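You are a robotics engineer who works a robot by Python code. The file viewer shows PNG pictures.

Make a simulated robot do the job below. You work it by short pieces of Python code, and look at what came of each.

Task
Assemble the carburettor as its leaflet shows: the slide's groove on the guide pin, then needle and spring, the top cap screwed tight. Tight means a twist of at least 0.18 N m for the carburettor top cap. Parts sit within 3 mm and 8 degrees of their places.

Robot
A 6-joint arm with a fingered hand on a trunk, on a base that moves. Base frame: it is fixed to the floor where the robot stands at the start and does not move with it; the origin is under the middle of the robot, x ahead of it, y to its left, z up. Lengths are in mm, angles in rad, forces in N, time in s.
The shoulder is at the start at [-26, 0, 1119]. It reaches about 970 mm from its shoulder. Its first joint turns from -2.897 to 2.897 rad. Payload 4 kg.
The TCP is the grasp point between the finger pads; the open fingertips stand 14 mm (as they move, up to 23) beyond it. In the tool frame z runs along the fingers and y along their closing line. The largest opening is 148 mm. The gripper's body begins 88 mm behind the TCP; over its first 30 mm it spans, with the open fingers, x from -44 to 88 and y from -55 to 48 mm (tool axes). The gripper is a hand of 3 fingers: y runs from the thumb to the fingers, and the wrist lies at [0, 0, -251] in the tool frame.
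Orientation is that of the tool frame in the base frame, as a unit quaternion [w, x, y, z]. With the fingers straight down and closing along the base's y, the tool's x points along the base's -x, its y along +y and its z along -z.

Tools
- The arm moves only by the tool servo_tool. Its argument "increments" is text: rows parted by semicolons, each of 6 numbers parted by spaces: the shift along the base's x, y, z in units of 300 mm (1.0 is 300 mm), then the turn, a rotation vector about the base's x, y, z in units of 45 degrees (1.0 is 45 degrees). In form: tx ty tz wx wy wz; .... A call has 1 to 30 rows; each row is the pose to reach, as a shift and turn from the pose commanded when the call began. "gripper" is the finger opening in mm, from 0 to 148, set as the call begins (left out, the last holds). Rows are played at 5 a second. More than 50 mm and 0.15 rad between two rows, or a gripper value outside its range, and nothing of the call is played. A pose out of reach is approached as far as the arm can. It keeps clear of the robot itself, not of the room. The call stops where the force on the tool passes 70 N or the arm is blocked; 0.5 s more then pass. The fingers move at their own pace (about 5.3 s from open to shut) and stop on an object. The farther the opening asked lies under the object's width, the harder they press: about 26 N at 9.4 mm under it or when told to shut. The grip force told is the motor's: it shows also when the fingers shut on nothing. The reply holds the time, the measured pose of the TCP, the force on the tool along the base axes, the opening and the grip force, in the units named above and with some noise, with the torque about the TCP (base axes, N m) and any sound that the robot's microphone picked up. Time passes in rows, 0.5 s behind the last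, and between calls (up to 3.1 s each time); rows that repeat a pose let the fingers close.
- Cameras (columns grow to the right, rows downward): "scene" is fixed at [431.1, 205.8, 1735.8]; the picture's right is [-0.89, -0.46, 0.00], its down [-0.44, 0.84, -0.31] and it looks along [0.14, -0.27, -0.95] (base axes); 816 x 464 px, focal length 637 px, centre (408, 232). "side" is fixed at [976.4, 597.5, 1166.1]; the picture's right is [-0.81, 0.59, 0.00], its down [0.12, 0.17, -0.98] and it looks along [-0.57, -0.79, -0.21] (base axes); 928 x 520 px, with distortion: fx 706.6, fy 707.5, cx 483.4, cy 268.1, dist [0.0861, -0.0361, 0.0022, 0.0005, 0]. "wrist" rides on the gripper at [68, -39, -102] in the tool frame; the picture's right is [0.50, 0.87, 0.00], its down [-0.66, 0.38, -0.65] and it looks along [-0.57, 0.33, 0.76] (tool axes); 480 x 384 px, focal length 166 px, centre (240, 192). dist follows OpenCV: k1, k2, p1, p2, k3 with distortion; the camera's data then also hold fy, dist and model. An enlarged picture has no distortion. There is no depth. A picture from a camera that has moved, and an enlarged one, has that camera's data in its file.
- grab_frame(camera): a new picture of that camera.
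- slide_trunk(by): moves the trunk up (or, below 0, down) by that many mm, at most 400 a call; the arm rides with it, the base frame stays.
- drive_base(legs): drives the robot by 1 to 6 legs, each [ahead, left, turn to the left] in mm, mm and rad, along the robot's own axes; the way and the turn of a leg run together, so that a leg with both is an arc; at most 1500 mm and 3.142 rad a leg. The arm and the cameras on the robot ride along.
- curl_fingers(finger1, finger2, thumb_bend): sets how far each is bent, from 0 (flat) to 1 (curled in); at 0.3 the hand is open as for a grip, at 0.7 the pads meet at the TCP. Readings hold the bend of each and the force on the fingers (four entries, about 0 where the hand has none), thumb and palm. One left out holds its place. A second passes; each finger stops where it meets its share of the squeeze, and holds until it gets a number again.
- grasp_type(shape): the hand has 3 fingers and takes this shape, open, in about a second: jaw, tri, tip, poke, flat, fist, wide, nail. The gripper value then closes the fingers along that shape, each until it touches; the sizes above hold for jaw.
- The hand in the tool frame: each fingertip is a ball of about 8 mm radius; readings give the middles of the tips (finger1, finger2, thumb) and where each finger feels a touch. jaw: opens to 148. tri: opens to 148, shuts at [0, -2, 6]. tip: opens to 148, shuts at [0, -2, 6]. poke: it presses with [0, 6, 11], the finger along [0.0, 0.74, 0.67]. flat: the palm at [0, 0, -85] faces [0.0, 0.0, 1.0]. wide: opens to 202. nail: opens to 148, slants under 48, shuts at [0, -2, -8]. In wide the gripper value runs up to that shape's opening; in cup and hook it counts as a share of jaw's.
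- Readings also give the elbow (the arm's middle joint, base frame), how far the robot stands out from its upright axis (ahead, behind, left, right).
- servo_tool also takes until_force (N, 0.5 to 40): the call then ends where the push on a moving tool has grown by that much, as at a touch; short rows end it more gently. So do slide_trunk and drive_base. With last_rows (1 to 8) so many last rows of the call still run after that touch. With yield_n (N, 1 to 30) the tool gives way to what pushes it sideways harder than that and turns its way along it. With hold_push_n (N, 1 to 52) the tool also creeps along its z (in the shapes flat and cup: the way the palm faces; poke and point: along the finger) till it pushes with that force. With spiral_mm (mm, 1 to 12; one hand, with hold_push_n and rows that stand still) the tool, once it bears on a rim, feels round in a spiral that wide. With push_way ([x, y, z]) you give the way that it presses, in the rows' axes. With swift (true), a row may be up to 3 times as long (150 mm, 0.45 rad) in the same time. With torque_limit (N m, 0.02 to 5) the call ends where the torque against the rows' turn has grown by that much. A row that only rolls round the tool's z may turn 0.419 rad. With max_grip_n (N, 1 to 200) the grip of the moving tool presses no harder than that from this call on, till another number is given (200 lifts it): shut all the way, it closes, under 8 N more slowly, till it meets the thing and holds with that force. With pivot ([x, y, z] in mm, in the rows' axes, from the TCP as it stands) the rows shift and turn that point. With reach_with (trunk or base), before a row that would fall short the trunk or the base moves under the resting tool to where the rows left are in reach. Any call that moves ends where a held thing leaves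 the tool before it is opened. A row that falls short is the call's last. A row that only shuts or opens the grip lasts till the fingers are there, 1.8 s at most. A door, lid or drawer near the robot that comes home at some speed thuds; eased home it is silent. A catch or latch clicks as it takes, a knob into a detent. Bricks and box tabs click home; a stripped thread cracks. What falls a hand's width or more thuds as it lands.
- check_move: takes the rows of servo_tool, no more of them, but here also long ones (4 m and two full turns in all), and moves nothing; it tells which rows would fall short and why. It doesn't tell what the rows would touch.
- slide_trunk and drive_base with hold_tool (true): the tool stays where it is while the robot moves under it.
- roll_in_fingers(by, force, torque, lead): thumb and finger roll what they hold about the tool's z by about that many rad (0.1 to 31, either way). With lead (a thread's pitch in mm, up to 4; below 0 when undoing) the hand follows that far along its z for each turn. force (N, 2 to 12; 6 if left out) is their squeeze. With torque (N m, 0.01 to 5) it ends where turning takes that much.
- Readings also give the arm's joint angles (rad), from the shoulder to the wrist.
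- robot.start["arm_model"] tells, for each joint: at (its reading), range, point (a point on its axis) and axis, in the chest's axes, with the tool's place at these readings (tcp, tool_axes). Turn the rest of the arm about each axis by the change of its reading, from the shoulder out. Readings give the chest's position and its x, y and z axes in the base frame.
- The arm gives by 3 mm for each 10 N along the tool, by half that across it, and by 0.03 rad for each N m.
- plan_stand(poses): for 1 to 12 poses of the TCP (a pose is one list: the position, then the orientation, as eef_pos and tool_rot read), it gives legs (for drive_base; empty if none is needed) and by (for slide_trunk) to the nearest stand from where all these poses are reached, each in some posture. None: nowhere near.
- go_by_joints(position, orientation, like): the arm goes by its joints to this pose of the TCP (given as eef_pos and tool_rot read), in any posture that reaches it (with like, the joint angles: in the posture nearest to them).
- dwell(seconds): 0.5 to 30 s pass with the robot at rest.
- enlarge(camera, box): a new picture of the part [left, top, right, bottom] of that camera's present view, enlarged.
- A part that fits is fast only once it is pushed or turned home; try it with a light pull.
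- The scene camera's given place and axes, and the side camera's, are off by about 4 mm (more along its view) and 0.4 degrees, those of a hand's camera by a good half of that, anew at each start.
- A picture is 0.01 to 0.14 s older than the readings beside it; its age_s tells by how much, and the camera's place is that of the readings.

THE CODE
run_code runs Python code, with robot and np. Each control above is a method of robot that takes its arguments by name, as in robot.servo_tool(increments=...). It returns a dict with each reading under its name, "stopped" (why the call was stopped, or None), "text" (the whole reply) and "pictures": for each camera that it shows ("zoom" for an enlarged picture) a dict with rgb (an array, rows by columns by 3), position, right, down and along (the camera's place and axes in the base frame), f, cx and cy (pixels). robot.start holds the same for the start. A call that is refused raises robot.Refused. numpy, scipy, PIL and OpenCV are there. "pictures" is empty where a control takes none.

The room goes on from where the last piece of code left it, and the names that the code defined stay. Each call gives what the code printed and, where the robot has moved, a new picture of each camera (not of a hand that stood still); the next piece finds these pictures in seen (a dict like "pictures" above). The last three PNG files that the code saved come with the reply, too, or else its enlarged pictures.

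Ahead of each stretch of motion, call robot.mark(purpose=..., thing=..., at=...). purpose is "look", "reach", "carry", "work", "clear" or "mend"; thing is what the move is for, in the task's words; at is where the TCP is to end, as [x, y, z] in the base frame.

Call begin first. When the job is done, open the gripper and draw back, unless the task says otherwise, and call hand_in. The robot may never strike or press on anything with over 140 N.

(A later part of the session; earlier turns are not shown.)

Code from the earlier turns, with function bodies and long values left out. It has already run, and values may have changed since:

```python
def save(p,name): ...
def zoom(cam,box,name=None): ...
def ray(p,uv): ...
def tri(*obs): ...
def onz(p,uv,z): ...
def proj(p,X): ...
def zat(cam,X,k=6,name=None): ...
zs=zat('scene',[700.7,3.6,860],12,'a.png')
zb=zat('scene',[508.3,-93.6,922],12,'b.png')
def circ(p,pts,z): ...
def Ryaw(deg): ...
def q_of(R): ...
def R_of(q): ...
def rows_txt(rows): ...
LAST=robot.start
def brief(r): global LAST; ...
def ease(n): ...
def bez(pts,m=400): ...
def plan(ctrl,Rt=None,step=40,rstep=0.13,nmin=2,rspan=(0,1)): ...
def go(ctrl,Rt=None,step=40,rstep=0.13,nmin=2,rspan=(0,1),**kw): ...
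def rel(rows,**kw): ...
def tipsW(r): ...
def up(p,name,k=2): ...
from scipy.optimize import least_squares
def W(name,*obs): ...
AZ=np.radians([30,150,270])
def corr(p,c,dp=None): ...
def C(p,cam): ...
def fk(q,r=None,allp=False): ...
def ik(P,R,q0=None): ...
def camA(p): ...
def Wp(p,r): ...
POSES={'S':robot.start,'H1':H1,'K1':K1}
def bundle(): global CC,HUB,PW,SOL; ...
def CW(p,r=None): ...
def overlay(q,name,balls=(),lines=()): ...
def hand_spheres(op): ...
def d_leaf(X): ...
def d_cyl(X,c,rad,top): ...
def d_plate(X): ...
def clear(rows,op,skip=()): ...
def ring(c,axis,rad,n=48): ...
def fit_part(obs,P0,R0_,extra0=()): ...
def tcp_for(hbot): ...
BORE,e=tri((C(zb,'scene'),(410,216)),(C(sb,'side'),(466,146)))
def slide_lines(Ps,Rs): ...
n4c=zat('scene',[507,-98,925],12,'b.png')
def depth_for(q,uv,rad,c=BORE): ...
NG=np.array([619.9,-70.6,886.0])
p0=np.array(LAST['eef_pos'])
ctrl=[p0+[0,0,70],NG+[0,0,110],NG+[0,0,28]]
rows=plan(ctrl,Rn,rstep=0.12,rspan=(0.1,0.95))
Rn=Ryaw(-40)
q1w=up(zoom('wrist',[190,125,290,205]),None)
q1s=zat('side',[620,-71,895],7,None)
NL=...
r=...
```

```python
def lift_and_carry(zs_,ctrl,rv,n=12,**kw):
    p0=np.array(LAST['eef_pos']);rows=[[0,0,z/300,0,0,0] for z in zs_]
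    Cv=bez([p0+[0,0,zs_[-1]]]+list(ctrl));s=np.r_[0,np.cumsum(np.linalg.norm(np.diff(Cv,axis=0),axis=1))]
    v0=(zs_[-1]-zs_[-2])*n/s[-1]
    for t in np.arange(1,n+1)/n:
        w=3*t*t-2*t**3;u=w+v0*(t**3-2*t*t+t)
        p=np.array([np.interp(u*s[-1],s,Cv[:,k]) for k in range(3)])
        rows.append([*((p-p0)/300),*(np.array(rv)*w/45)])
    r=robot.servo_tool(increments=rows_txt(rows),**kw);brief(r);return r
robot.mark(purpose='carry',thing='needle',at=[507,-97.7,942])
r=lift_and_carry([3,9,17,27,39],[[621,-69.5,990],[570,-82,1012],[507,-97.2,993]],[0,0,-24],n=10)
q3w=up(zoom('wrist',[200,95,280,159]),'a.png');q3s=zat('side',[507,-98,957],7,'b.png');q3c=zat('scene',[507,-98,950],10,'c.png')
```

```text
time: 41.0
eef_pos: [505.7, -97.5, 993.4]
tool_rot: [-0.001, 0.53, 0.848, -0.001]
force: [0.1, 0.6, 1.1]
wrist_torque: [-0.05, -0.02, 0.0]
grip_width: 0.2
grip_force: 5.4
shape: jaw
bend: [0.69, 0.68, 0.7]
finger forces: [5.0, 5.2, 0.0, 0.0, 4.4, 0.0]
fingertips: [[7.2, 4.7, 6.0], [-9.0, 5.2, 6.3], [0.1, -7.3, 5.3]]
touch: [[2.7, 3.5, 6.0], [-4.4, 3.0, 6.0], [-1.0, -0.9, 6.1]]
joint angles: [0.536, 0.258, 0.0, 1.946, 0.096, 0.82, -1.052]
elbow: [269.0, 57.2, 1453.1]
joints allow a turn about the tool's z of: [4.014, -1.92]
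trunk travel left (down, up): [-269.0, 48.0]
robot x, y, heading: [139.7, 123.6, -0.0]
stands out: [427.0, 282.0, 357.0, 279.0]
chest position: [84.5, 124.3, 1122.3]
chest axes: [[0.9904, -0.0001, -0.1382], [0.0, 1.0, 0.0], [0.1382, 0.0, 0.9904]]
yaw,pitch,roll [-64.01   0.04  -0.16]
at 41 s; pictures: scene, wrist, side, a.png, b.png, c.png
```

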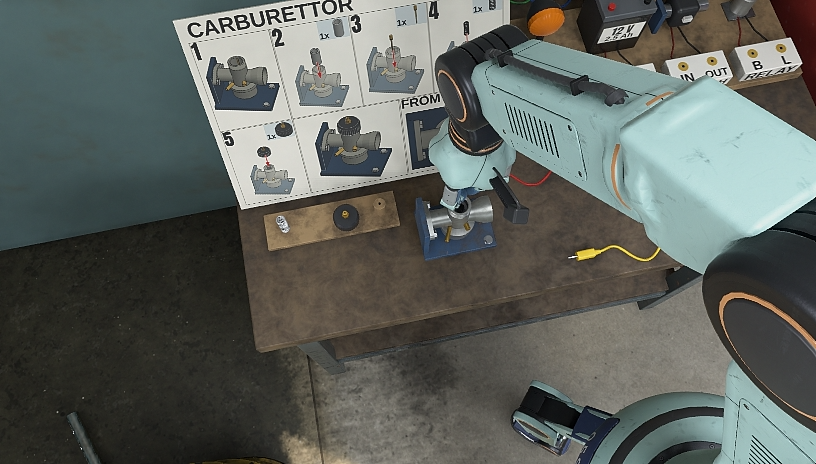

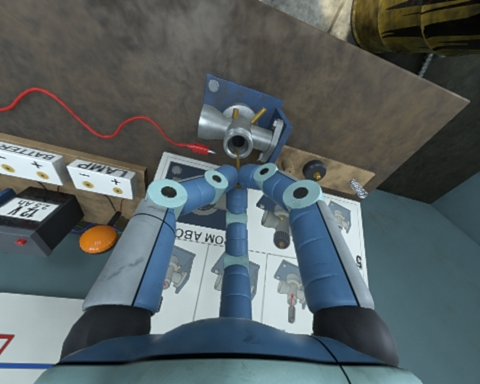

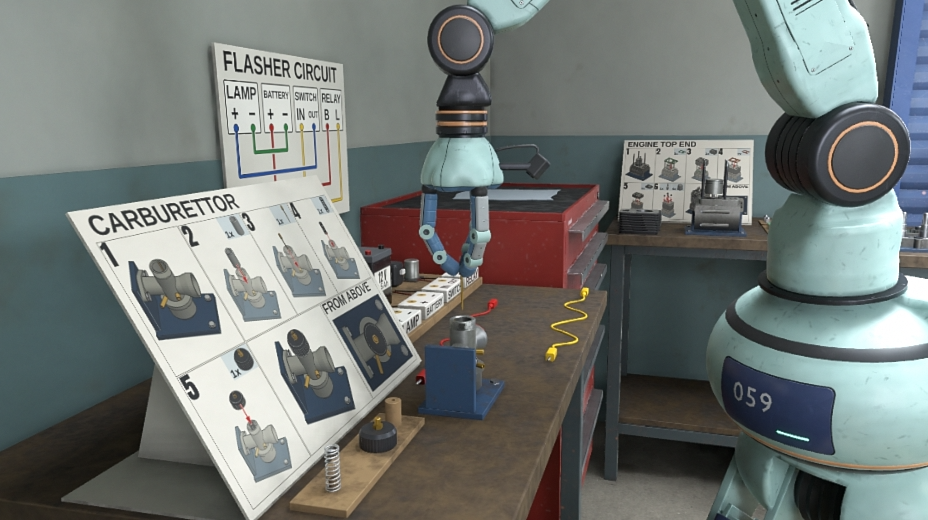

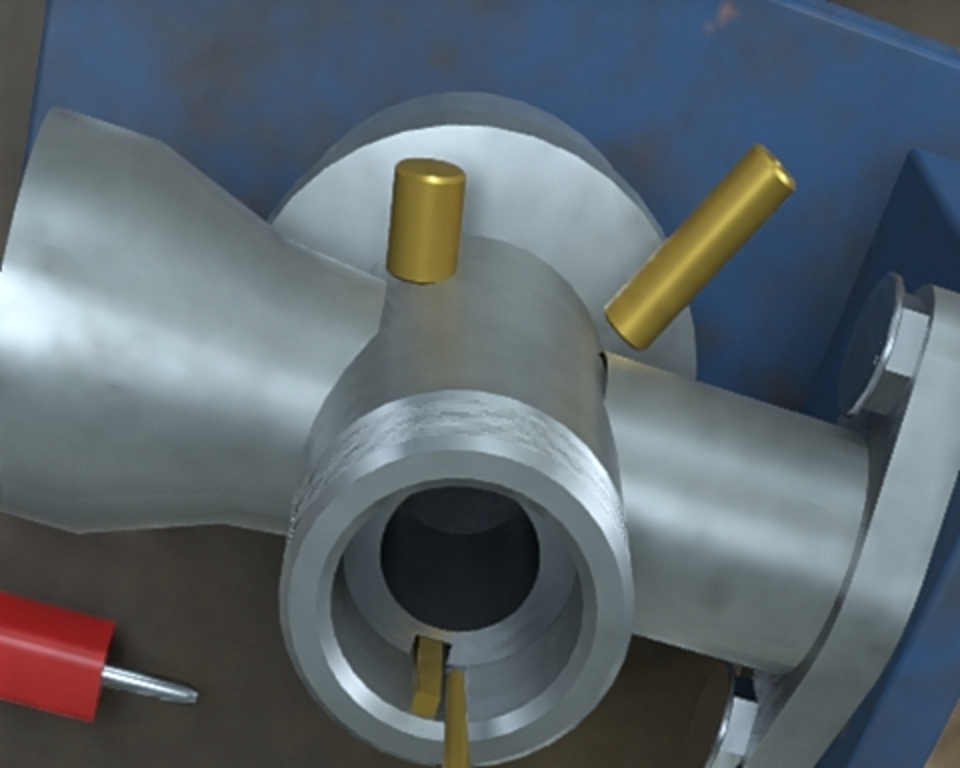

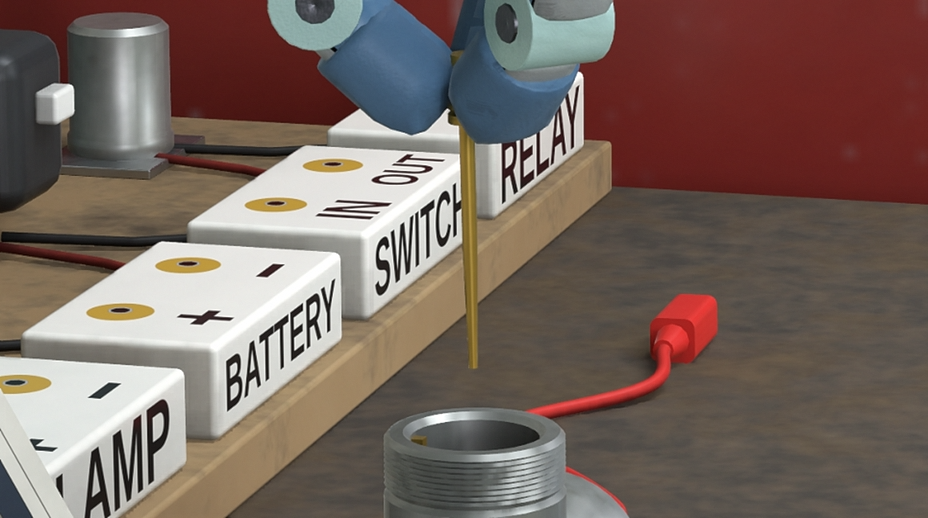

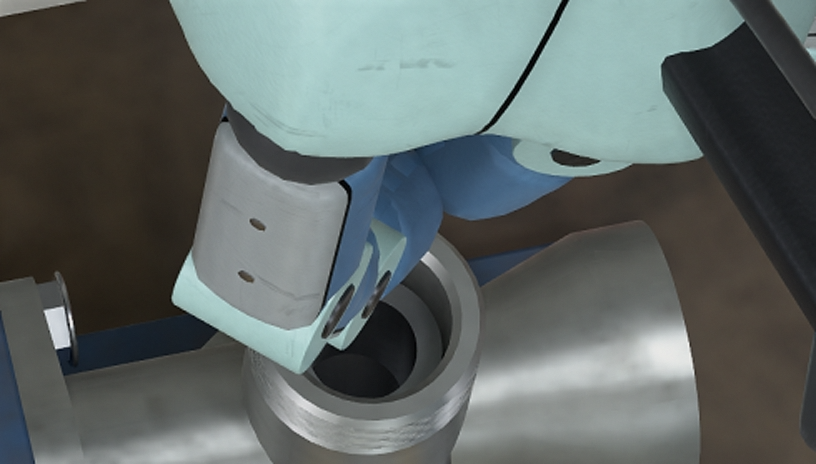

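```python
q4w=up(zoom('wrist',[200,130,280,194]),'a.png')
def anchor(q,uv,X):
    """shift a wrist view so that it sees the known point X at uv"""
    o,d=ray(q,uv);e=(X-o)-d*((X-o)@d);q=dict(q);q['position']=q['position']+e;return q,e
w_=CW(q3w);cb2=circ(w_,[(316,606),(458,479),(598,606),(456,737)],BORE[2]);print(cb2)
w_,e=anchor(w_,proj(w_,[*cb2[0],BORE[2]]),BORE);print(e)
tip,er=tri((w_,(456,675)),(C(q3s,'side'),(473,368)));print(tip-BORE,er)
overlay(C(q3s,'side'),'b.png',[],[[BORE,BORE+[0,0,75]]])
w4=CW(q4w);w4['position']=w4['position']+e
overlay(w4,'a.png',[],[[BORE,BORE+[0,0,75]]])
```

```text
(array([506.9, -97.7]), np.float64(24.862515678000392), array([ 0.14, -0.15,  0.14, -0.14]))
[ 0.04 -0.01  0.02]
[ 0.09 -0.05 11.5 ] [array([ 0., -0.,  0.]), array([-0.,  0., -0.])]
at 41 s; pictures: b.png, a.png
```

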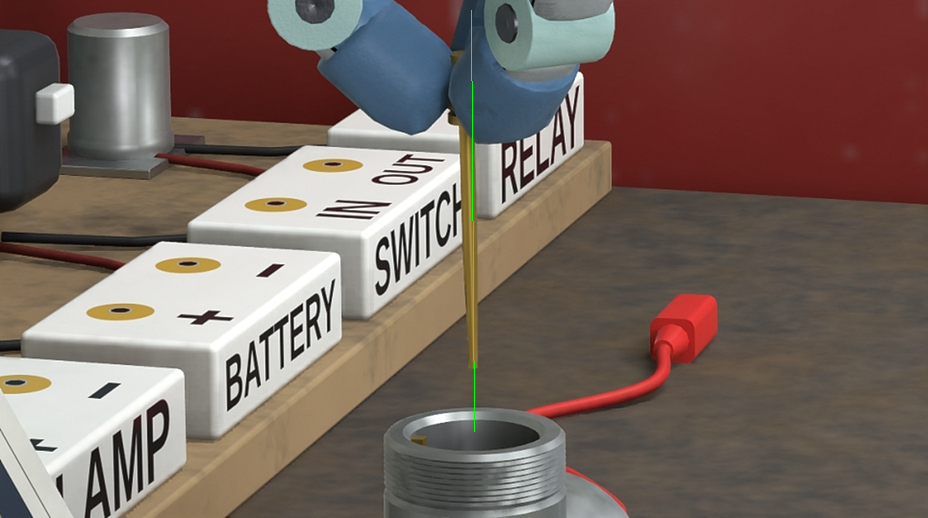

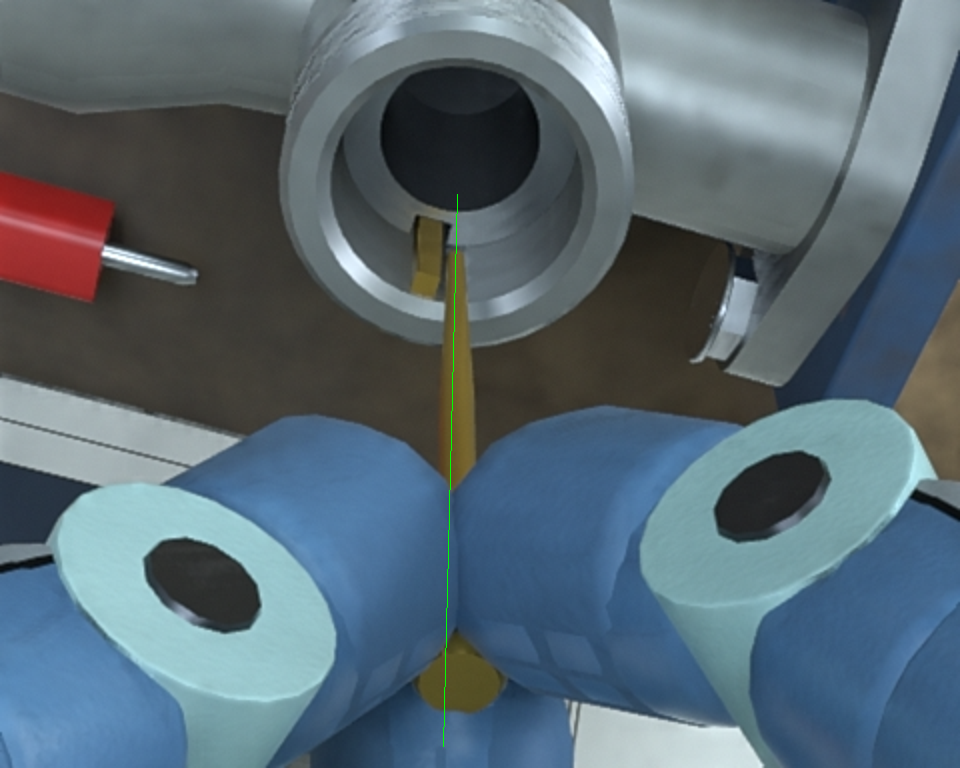

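```python
r=rel([[-0.45*z/51.5,-0.1*z/51.5,-z] for z in (3,8,13,18,23,28,33,38,43,47,50,51.5)],until_force=2)
q5w=up(zoom('wrist',[200,130,280,194]),'a.png');q5s=zat('side',[507,-98,935],9,'b.png')
```

```text
time: 43.8
eef_pos: [505.6, -98.2, 940.9]
tool_rot: [0.0, 0.529, 0.849, -0.001]
force: [0.1, 0.0, -0.1]
wrist_torque: [-0.01, 0.01, -0.01]
grip_width: 1.0
grip_force: 4.7
shape: jaw
bend: [0.69, 0.68, 0.7]
finger forces: [4.9, 4.9, 0.0, 0.1, 4.5, 0.1]
fingertips: [[7.2, 4.7, 6.0], [-9.0, 5.2, 6.3], [0.1, -7.3, 5.3]]
touch: [[1.2, 3.0, 6.4], [-4.2, 3.7, 6.0], [-1.4, -0.5, 6.3]]
joint angles: [0.529, 0.349, 0.0, 1.988, 0.108, 0.688, -1.063]
elbow: [301.0, 42.8, 1432.4]
joints allow a turn about the tool's z of: [4.014, -1.92]
trunk travel left (down, up): [-269.0, 48.0]
robot x, y, heading: [139.7, 123.6, -0.0]
stands out: [427.0, 282.0, 357.0, 280.0]
chest position: [84.5, 124.2, 1122.3]
chest axes: [[0.9904, 0.0, -0.1382], [0.0001, 1.0, 0.0], [0.1382, 0.0, 0.9904]]
yaw,pitch,roll [-63.85  -0.06  -0.1 ]
at 44 s; pictures: scene, wrist, side, a.png, b.png
```

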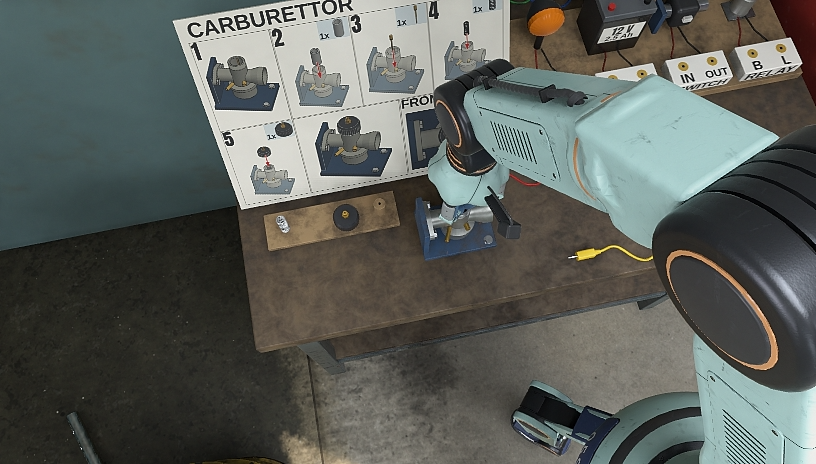

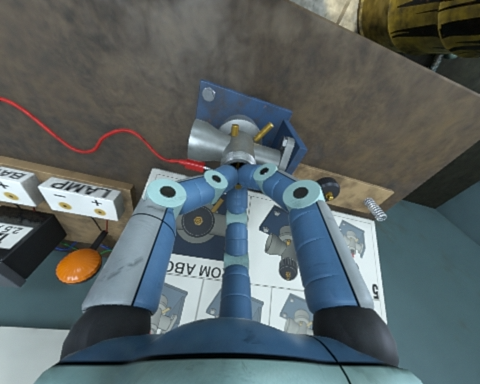

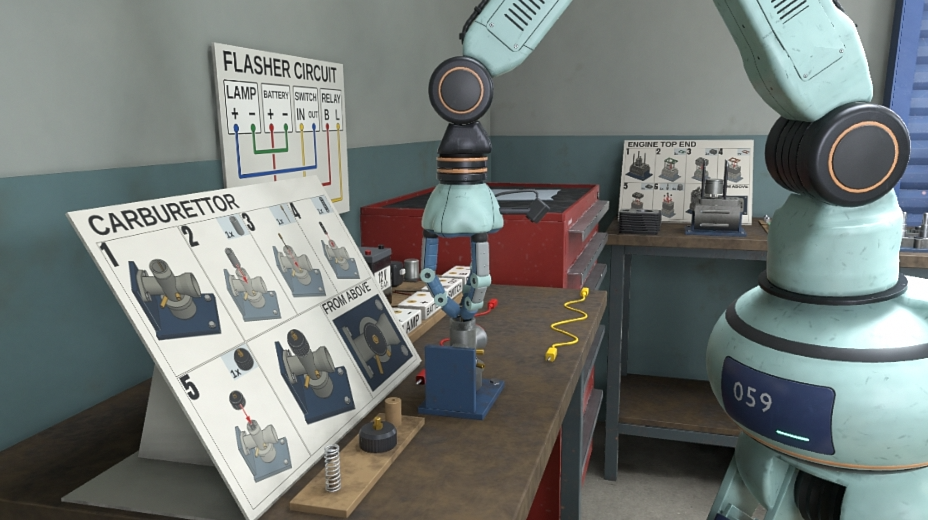

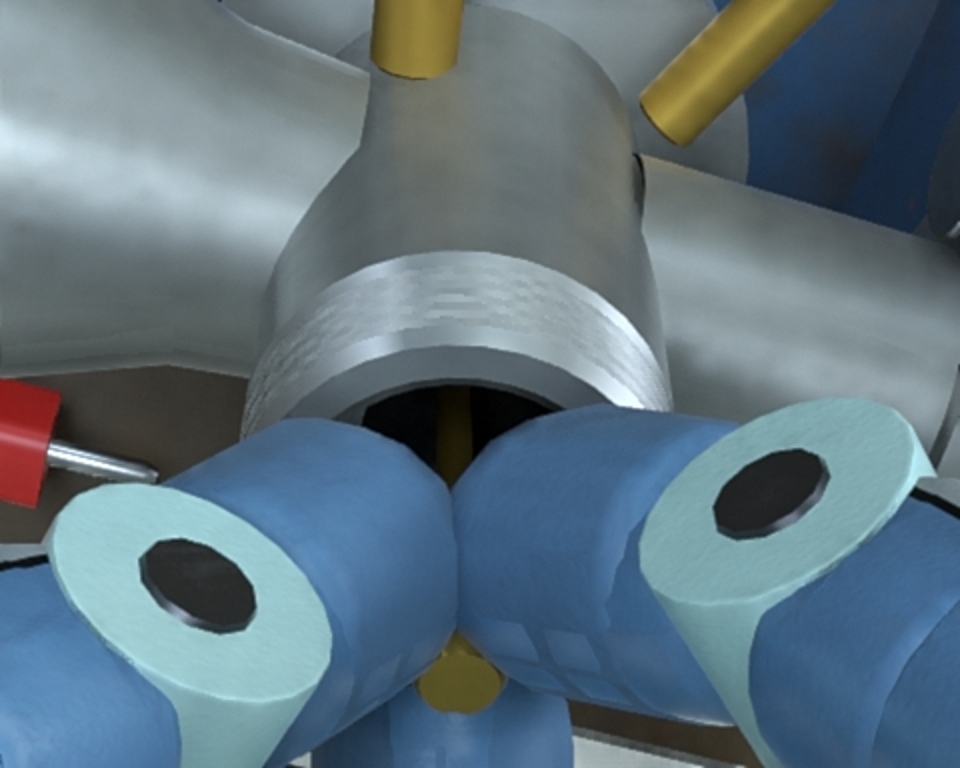

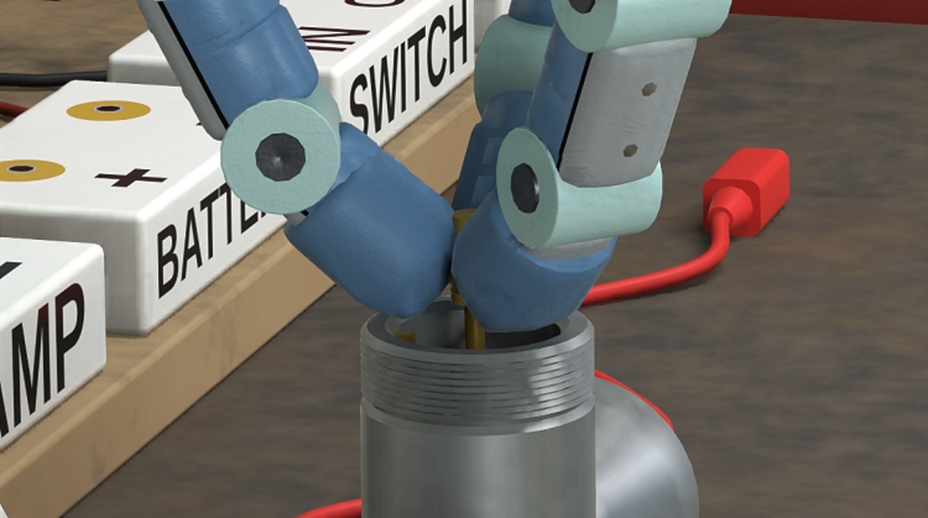

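```python
robot.mark(purpose='clear',thing='needle',at=[506,-98,971])
r=rel([[0,0,z] for z in (0.2,0.8,2,5,12,22,30)],gripper=40)
q6w=up(zoom('wrist',[205,115,275,171]),'a.png');q6c=zat('scene',[507,-98,920],12,'b.png')
```

```text
time: 46.4
eef_pos: [504.3, -98.1, 971.7]
tool_rot: [0.0, 0.529, 0.849, -0.001]
force: [0.4, 0.4, -0.5]
wrist_torque: [0.02, -0.01, -0.01]
grip_width: 39.0
grip_force: 0.0
shape: jaw
bend: [0.59, 0.59, 0.59]
finger forces: [0.0, 0.0, 0.0, 0.0, 0.1, 0.1]
fingertips: [[24.0, 13.3, 6.5], [-24.0, 13.7, 5.9], [-0.3, -27.7, 6.0]]
joint angles: [0.534, 0.295, 0.0, 1.967, 0.099, 0.763, -1.058]
elbow: [284.3, 47.6, 1445.5]
joints allow a turn about the tool's z of: [4.014, -1.92]
trunk travel left (down, up): [-269.0, 48.0]
robot x, y, heading: [139.6, 123.6, -0.0]
stands out: [428.0, 282.0, 357.0, 280.0]
chest position: [84.4, 124.3, 1122.3]
chest axes: [[0.9904, -0.0001, -0.1381], [0.0001, 1.0, -0.0001], [0.1381, 0.0001, 0.9904]]
yaw,pitch,roll [-63.85  -0.06  -0.1 ]
at 46 s; pictures: scene, wrist, side, a.png, b.png
```

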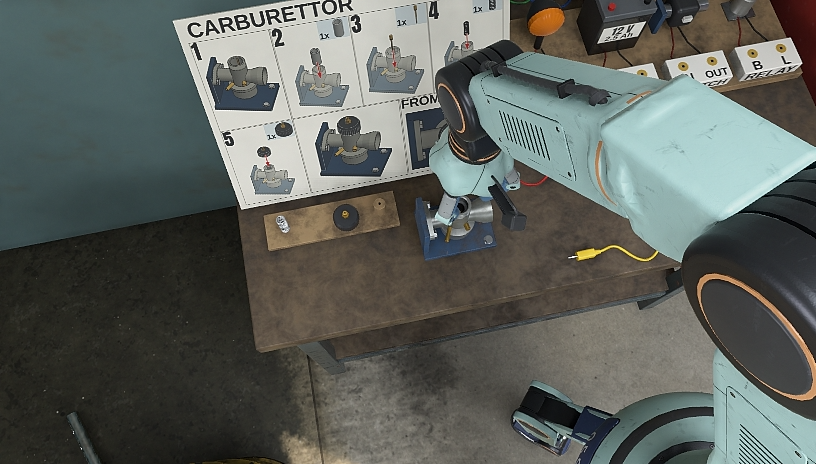

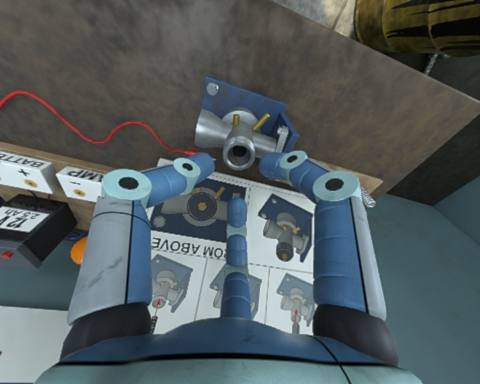

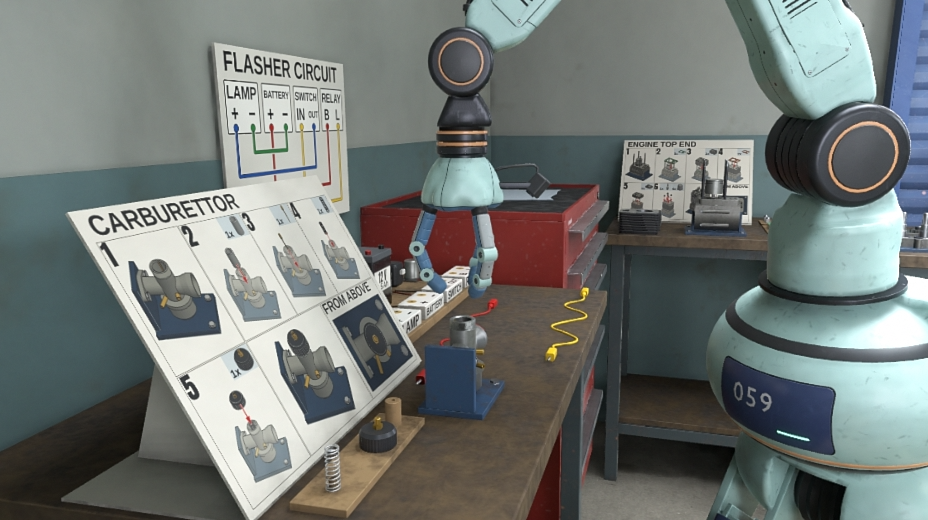

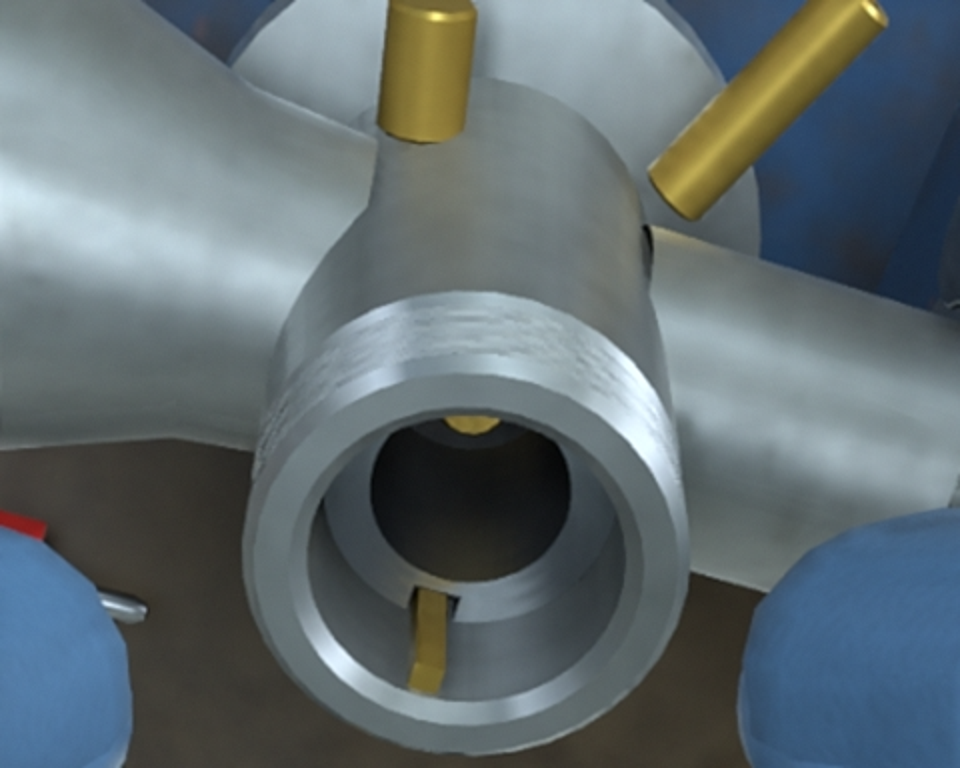

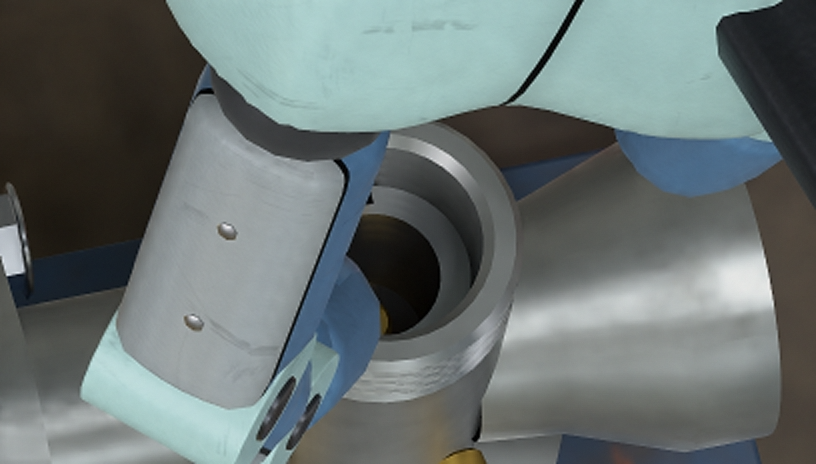

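```python
w_=CW(q6w);cb2=circ(w_,[(289,560),(468,408),(645,565),(466,726)],BORE[2]);w_,e=anchor(w_,proj(w_,[*cb2[0],BORE[2]]),BORE)
print('needle top depth',depth_for(w_,(472,434),2.5),'cavity edge',depth_for(w_,(471,448),7.5),'slide top',depth_for(w_,(470,582),7.5))
print('spring OD',circ(C(zs,'scene'),[(22,243),(76,191),(131,238),(78,292)],868))
SG=np.array([732.6,20.2,869.0])
robot.mark(purpose='reach',thing='spring',at=[float(v) for v in SG])
p0=np.array(LAST['eef_pos'])
r=go([[600,-40,990],SG+[0,0,95],SG+[0,0,26]],Ryaw(-50),step=36)
t1w=up(zoom('wrist',[190,125,290,205]),None);t1s=zat('side',[732,20,868],5.5,None);t1c=zat('scene',[507,-98,915],12,'c.png')
NL=[ring(PW['spring'],[0,0,1],6.6),[LAST['eef_pos'],np.array(LAST['eef_pos'])+R_of(LAST['tool_rot'])[:,2]*67]]
overlay(CW(t1w),'a.png',[(t,8) for t in tipsW(LAST)],NL);overlay(C(t1s,'side'),'b.png',[(t,8) for t in tipsW(LAST)],NL)
```

```text
needle top depth [-27.53 -17.13] cavity edge [-35.23  -4.63] slide top [-12.43]
spring OD (array([732.75,  20.5 ]), np.float64(13.019791296337429), array([ 0.05, -0.05,  0.05, -0.05]))
time: 49.3
eef_pos: [735.0, 21.5, 896.3]
tool_rot: [-0.002, 0.426, 0.905, 0.001]
force: [-0.1, 0.0, 0.1]
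wrist_torque: [-0.02, -0.03, -0.03]
grip_width: 39.1
grip_force: 0.1
shape: jaw
bend: [0.59, 0.59, 0.59]
finger forces: [0.1, 0.1, 0.1, 0.1, 0.0, 0.0]
fingertips: [[24.0, 13.3, 6.5], [-24.0, 13.7, 5.9], [-0.3, -27.7, 6.0]]
joint angles: [0.169, 0.801, 0.0, 1.234, 0.03, 0.972, -0.874]
elbow: [432.2, 76.1, 1311.7]
joints allow a turn about the tool's z of: [3.84, -2.094]
trunk travel left (down, up): [-269.0, 48.0]
robot x, y, heading: [139.7, 123.6, -0.0]
stands out: [662.0, 282.0, 357.0, 260.0]
chest position: [84.5, 124.2, 1122.3]
chest axes: [[0.9904, 0.0, -0.1382], [0.0001, 1.0, 0.0], [0.1382, 0.0, 0.9904]]
yaw,pitch,roll [-50.41   0.26   0.01]
at 49 s; pictures: scene, wrist, side, c.png, a.png, b.png
```

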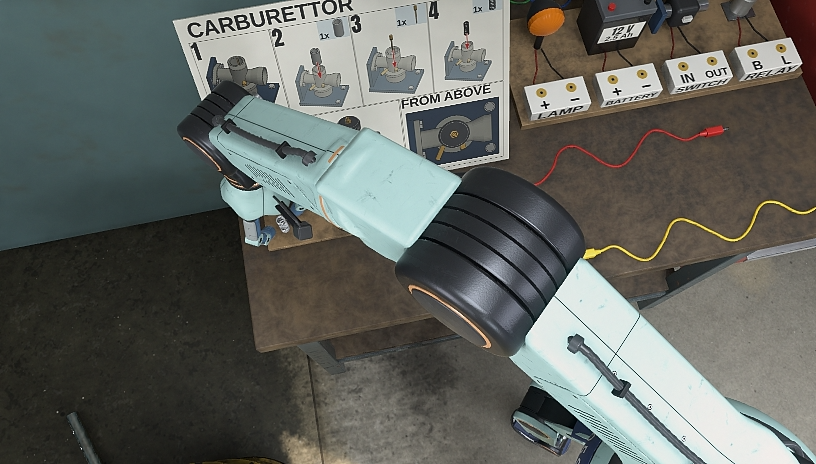

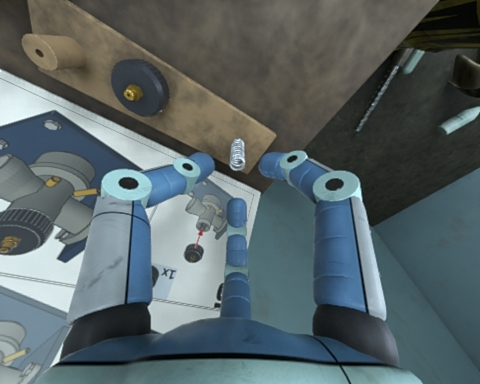

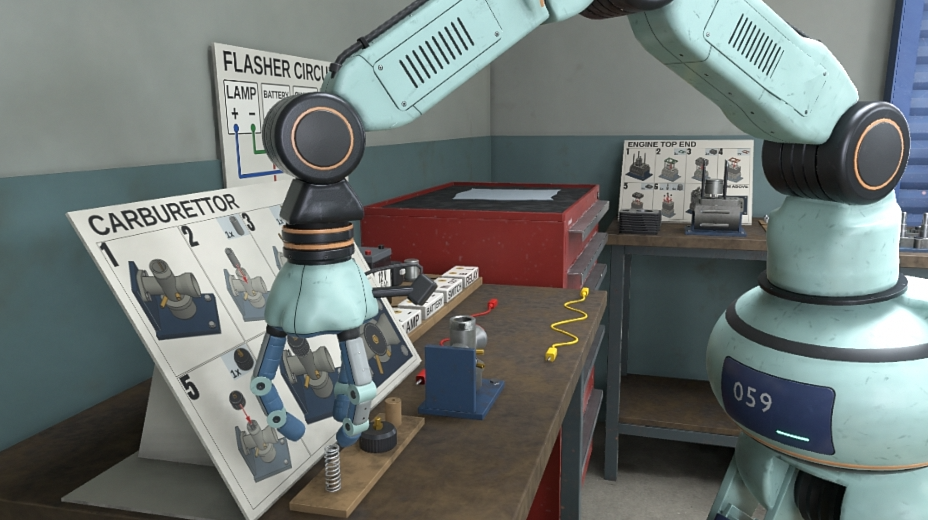

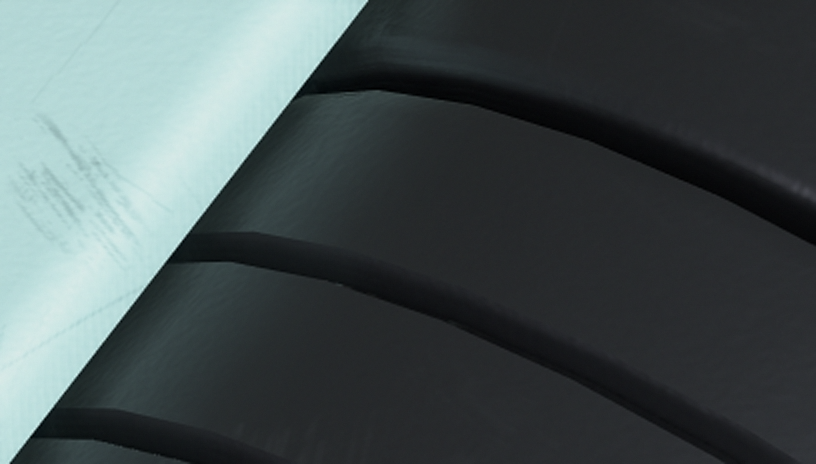

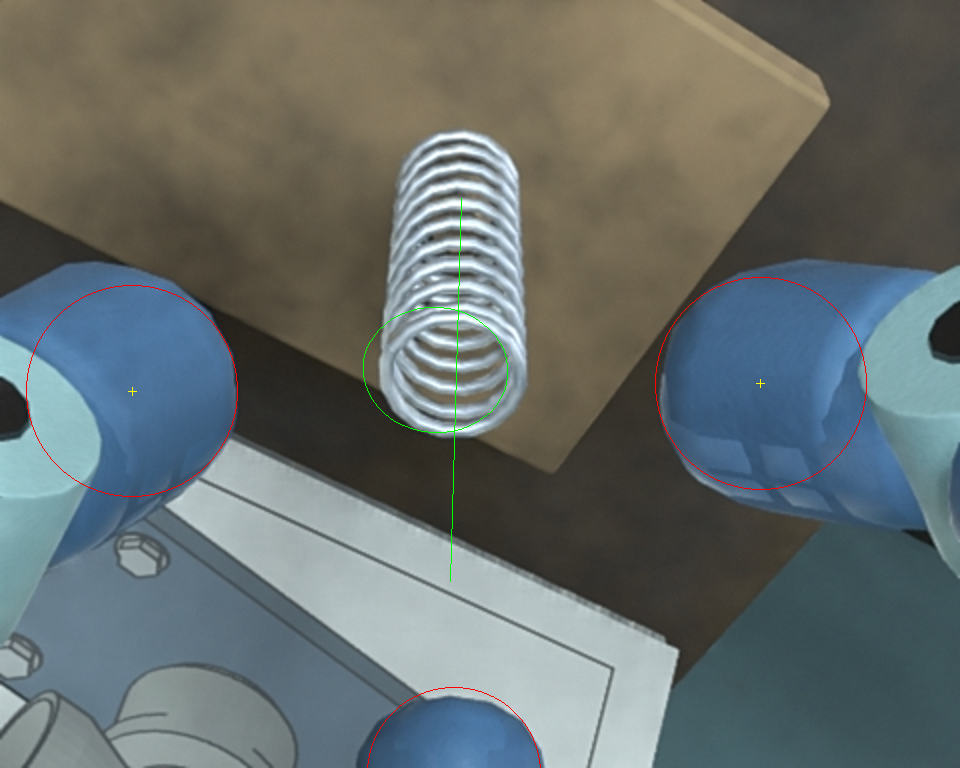

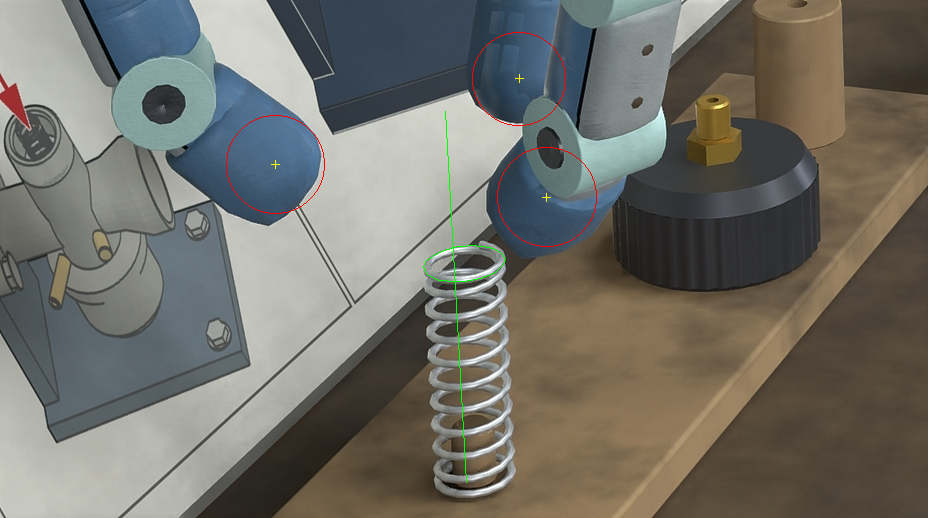

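```python
def hub_tool(r,fi,j,campos):
    rt=np.linalg.norm(r['fingertips'][fi][:2]);xs=[];J=[]
    for n in ('K1','H1','S'):
        xs.append(np.linalg.norm(POSES[n]['fingertips'][fi][:2]));J.append((HUB[n][3:7].reshape(1,2,2)+HUB[n][7:].reshape(3,2,2))[fi,j])
    J=np.array(J);rr_,zz=np.interp(rt,xs,J[:,0]),np.interp(rt,xs,J[:,1])
    er=np.array([np.cos(AZ[fi]),np.sin(AZ[fi]),0]);et=np.array([-er[1],er[0],0]);R=R_of(r['tool_rot'])
    s=np.sign((campos-np.array(r['eef_pos']))@(R@et))
    return er*rr_+[0,0,zz]+s*(9.15,8.45)[j]*et
def true_tcp(hubs,wobs):
    P=np.array(LAST['eef_pos']);R=R_of(LAST['tool_rot'])
    def f(dp):
        out=[]
        for q,fi,j,uv in hubs:
            X=P+dp+R@hub_tool(LAST,fi,j,q['position']);out+=list((proj(q,X)-uv)*np.linalg.norm(X-q['position'])/q['f'])
        for q,X,uv in wobs: out+=list((proj(q,X-dp)-uv)*np.linalg.norm(X-q['position'])/q['f']*2)
        return np.array(out)
    s=least_squares(f,np.zeros(3));print('dp',s.x,'res',s.fun);return P+s.x
Pt=true_tcp([(C(t1s,'side'),1,1,(164,104)),(C(t1s,'side'),0,1,(549,147))],[(CW(t1w),PW['spring'],(453,375))]);print(Pt,SG-Pt)
```

```text
dp [-0.34 -1.63 -0.61] res [-0.16  0.35  0.81  0.01  0.11 -0.36]
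[734.66  19.87 895.69] [ -2.06   0.33 -26.69]
at 49 s; pictures: none, as the robot has not moved
```

```python
r=rel([[-2.4*w,0.5*w,-z] for w,z in [(.3,3),(.7,8),(1,13),(1,18),(1,22),(1,25),(1,27.2)]],until_force=2)
if not r['stopped']:
    r=rel([[0,0,0]],gripper=0,max_grip_n=5)
t2w=up(zoom('wrist',[200,135,280,199]),'a.png');t2s=zat('side',[732,20,855],6.5,'b.png')
```

```text
time: 51.1
eef_pos: [732.0, 21.2, 867.2]
tool_rot: [-0.002, 0.426, 0.905, 0.001]
force: [0.4, 0.0, -0.5]
wrist_torque: [0.0, 0.03, -0.01]
grip_width: 39.1
grip_force: 0.0
shape: jaw
bend: [0.59, 0.59, 0.59]
finger forces: [0.0, 0.1, 0.0, 0.0, 0.0, 0.0]
fingertips: [[24.0, 13.3, 6.5], [-24.0, 13.7, 5.9], [-0.3, -27.7, 6.0]]
joint angles: [0.168, 0.834, 0.0, 1.255, 0.031, 0.918, -0.876]
elbow: [439.4, 73.3, 1297.3]
joints allow a turn about the tool's z of: [3.84, -2.094]
trunk travel left (down, up): [-269.0, 48.0]
robot x, y, heading: [139.7, 123.6, -0.0]
stands out: [659.0, 282.0, 357.0, 260.0]
chest position: [84.5, 124.2, 1122.3]
chest axes: [[0.9904, -0.0001, -0.1382], [0.0001, 1.0, 0.0], [0.1382, 0.0, 0.9904]]
yaw,pitch,roll [-50.41   0.26   0.01]
time: 52.8
eef_pos: [731.9, 21.2, 867.2]
tool_rot: [-0.002, 0.426, 0.905, 0.001]
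force: [-0.3, -0.1, 0.3]
mean force: [0.19, -0.02, 0.16]
wrist_torque: [0.02, 0.0, -0.01]
grip_width: 9.7
grip_force: 5.1
shape: jaw
bend: [0.68, 0.67, 0.67]
finger forces: [4.6, 4.8, 0.0, 0.0, 4.2, 0.0]
fingertips: [[9.7, 4.5, 5.6], [-13.0, 7.6, 6.0], [-0.2, -12.6, 6.1]]
touch: [[3.6, 2.8, 5.9], [-8.0, 4.0, 5.6], [-1.0, -5.6, 5.9]]
joint angles: [0.168, 0.834, 0.0, 1.255, 0.031, 0.918, -0.876]
elbow: [439.4, 73.3, 1297.3]
joints allow a turn about the tool's z of: [3.84, -2.094]
trunk travel left (down, up): [-269.0, 48.0]
robot x, y, heading: [139.7, 123.6, -0.0]
stands out: [650.0, 282.0, 357.0, 260.0]
chest position: [84.5, 124.2, 1122.3]
chest axes: [[0.9904, -0.0001, -0.1382], [0.0001, 1.0, 0.0], [0.1382, 0.0, 0.9904]]
yaw,pitch,roll [-50.41   0.26   0.01]
at 53 s; pictures: scene, wrist, side, a.png, b.png
```

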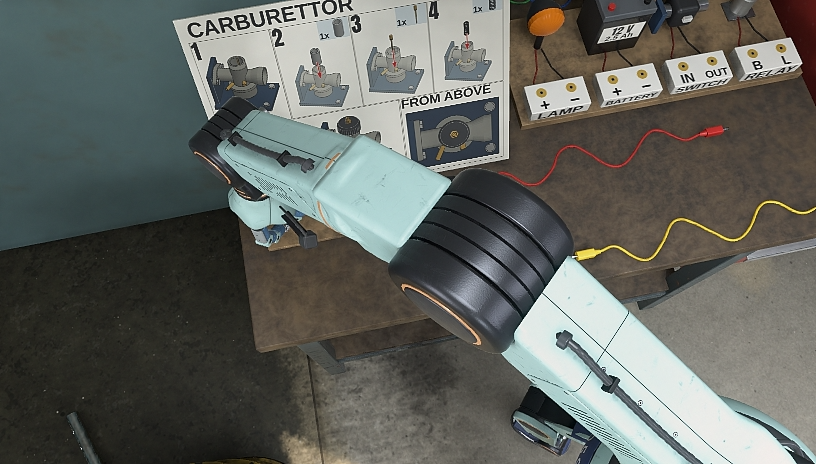

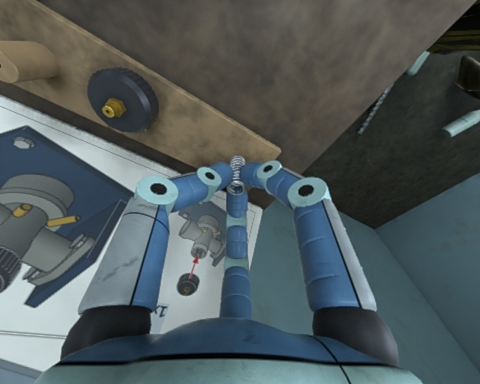

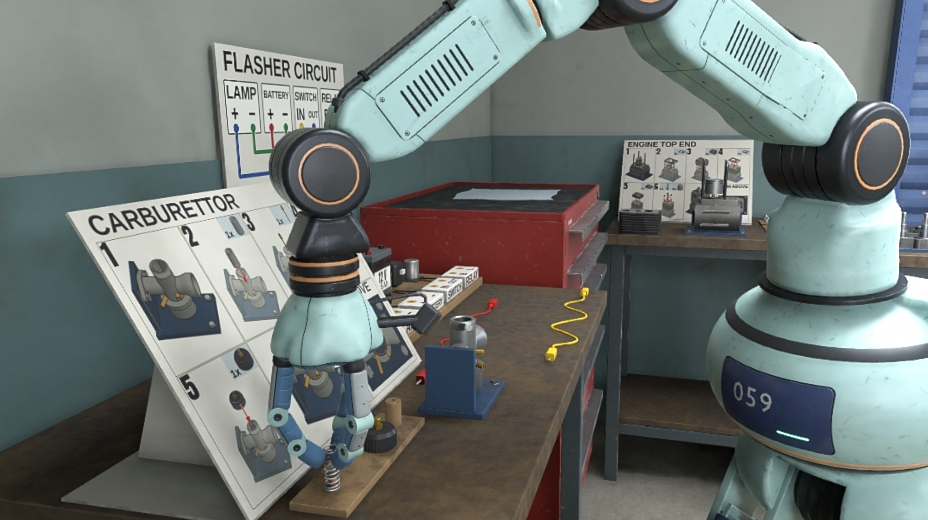

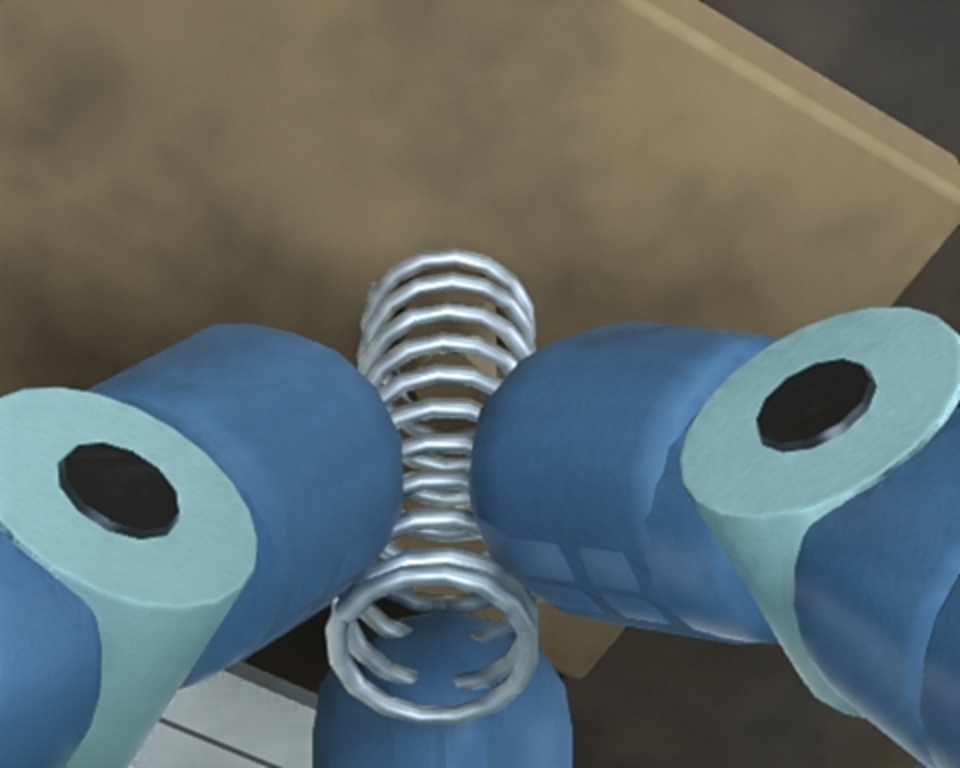

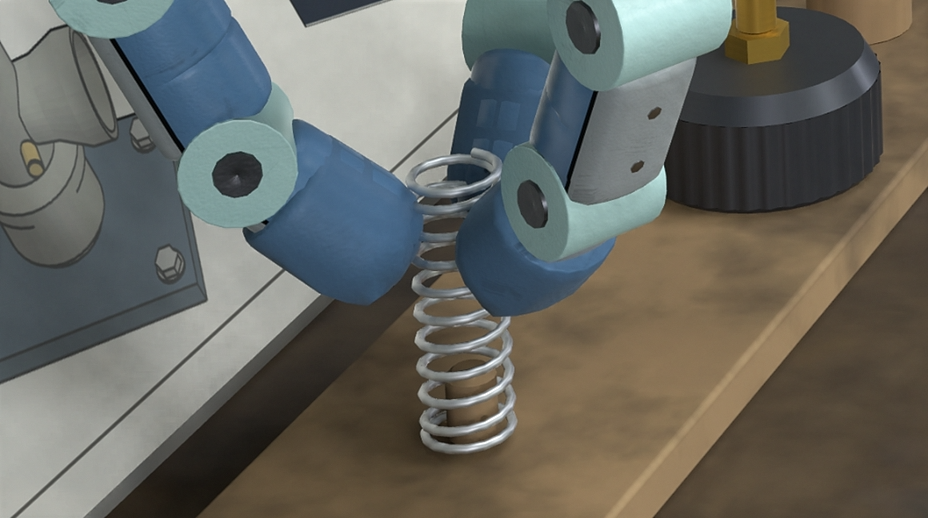

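```python
robot.mark(purpose='carry',thing='spring',at=[506,-97,942])
r=lift_and_carry([3,9,18,30],[[732,21,985],[520,-90,1020],[506,-96.5,973]],[0,0,-13],n=14)
t3w=up(zoom('wrist',[195,125,285,197]),None);t3s=zat('side',[507,-98,947],8,None)
AX=[[BORE,BORE+[0,0,60]],ring(BORE,[0,0,1],12.5)]
overlay(CW(t3w),'a.png',[],AX);overlay(C(t3s,'side'),'b.png',[],AX)
```

```text
time: 56.7
eef_pos: [504.6, -96.1, 973.5]
tool_rot: [-0.001, 0.523, 0.853, 0.0]
force: [-0.6, 0.3, -0.1]
wrist_torque: [-0.04, 0.02, 0.01]
grip_width: 10.1
grip_force: 4.7
shape: jaw
bend: [0.68, 0.67, 0.67]
finger forces: [4.5, 4.9, 0.0, 0.0, 4.3, 0.0]
fingertips: [[10.0, 5.9, 5.3], [-13.0, 7.6, 6.0], [0.2, -11.8, 5.3]]
touch: [[3.6, 3.6, 5.2], [-8.1, 4.2, 6.1], [-0.9, -6.3, 6.1]]
joint angles: [0.532, 0.288, 0.0, 1.969, 0.101, 0.766, -1.07]
elbow: [281.6, 50.5, 1448.1]
joints allow a turn about the tool's z of: [4.014, -1.92]
trunk travel left (down, up): [-269.0, 48.0]
robot x, y, heading: [139.7, 123.6, -0.0]
stands out: [426.0, 282.0, 357.0, 279.0]
chest position: [84.5, 124.2, 1122.3]
chest axes: [[0.9904, 0.0, -0.1382], [0.0, 1.0, 0.0], [0.1382, 0.0, 0.9904]]
yaw,pitch,roll [-63.03   0.1   -0.06]
at 57 s; pictures: scene, wrist, side, a.png, b.png
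```

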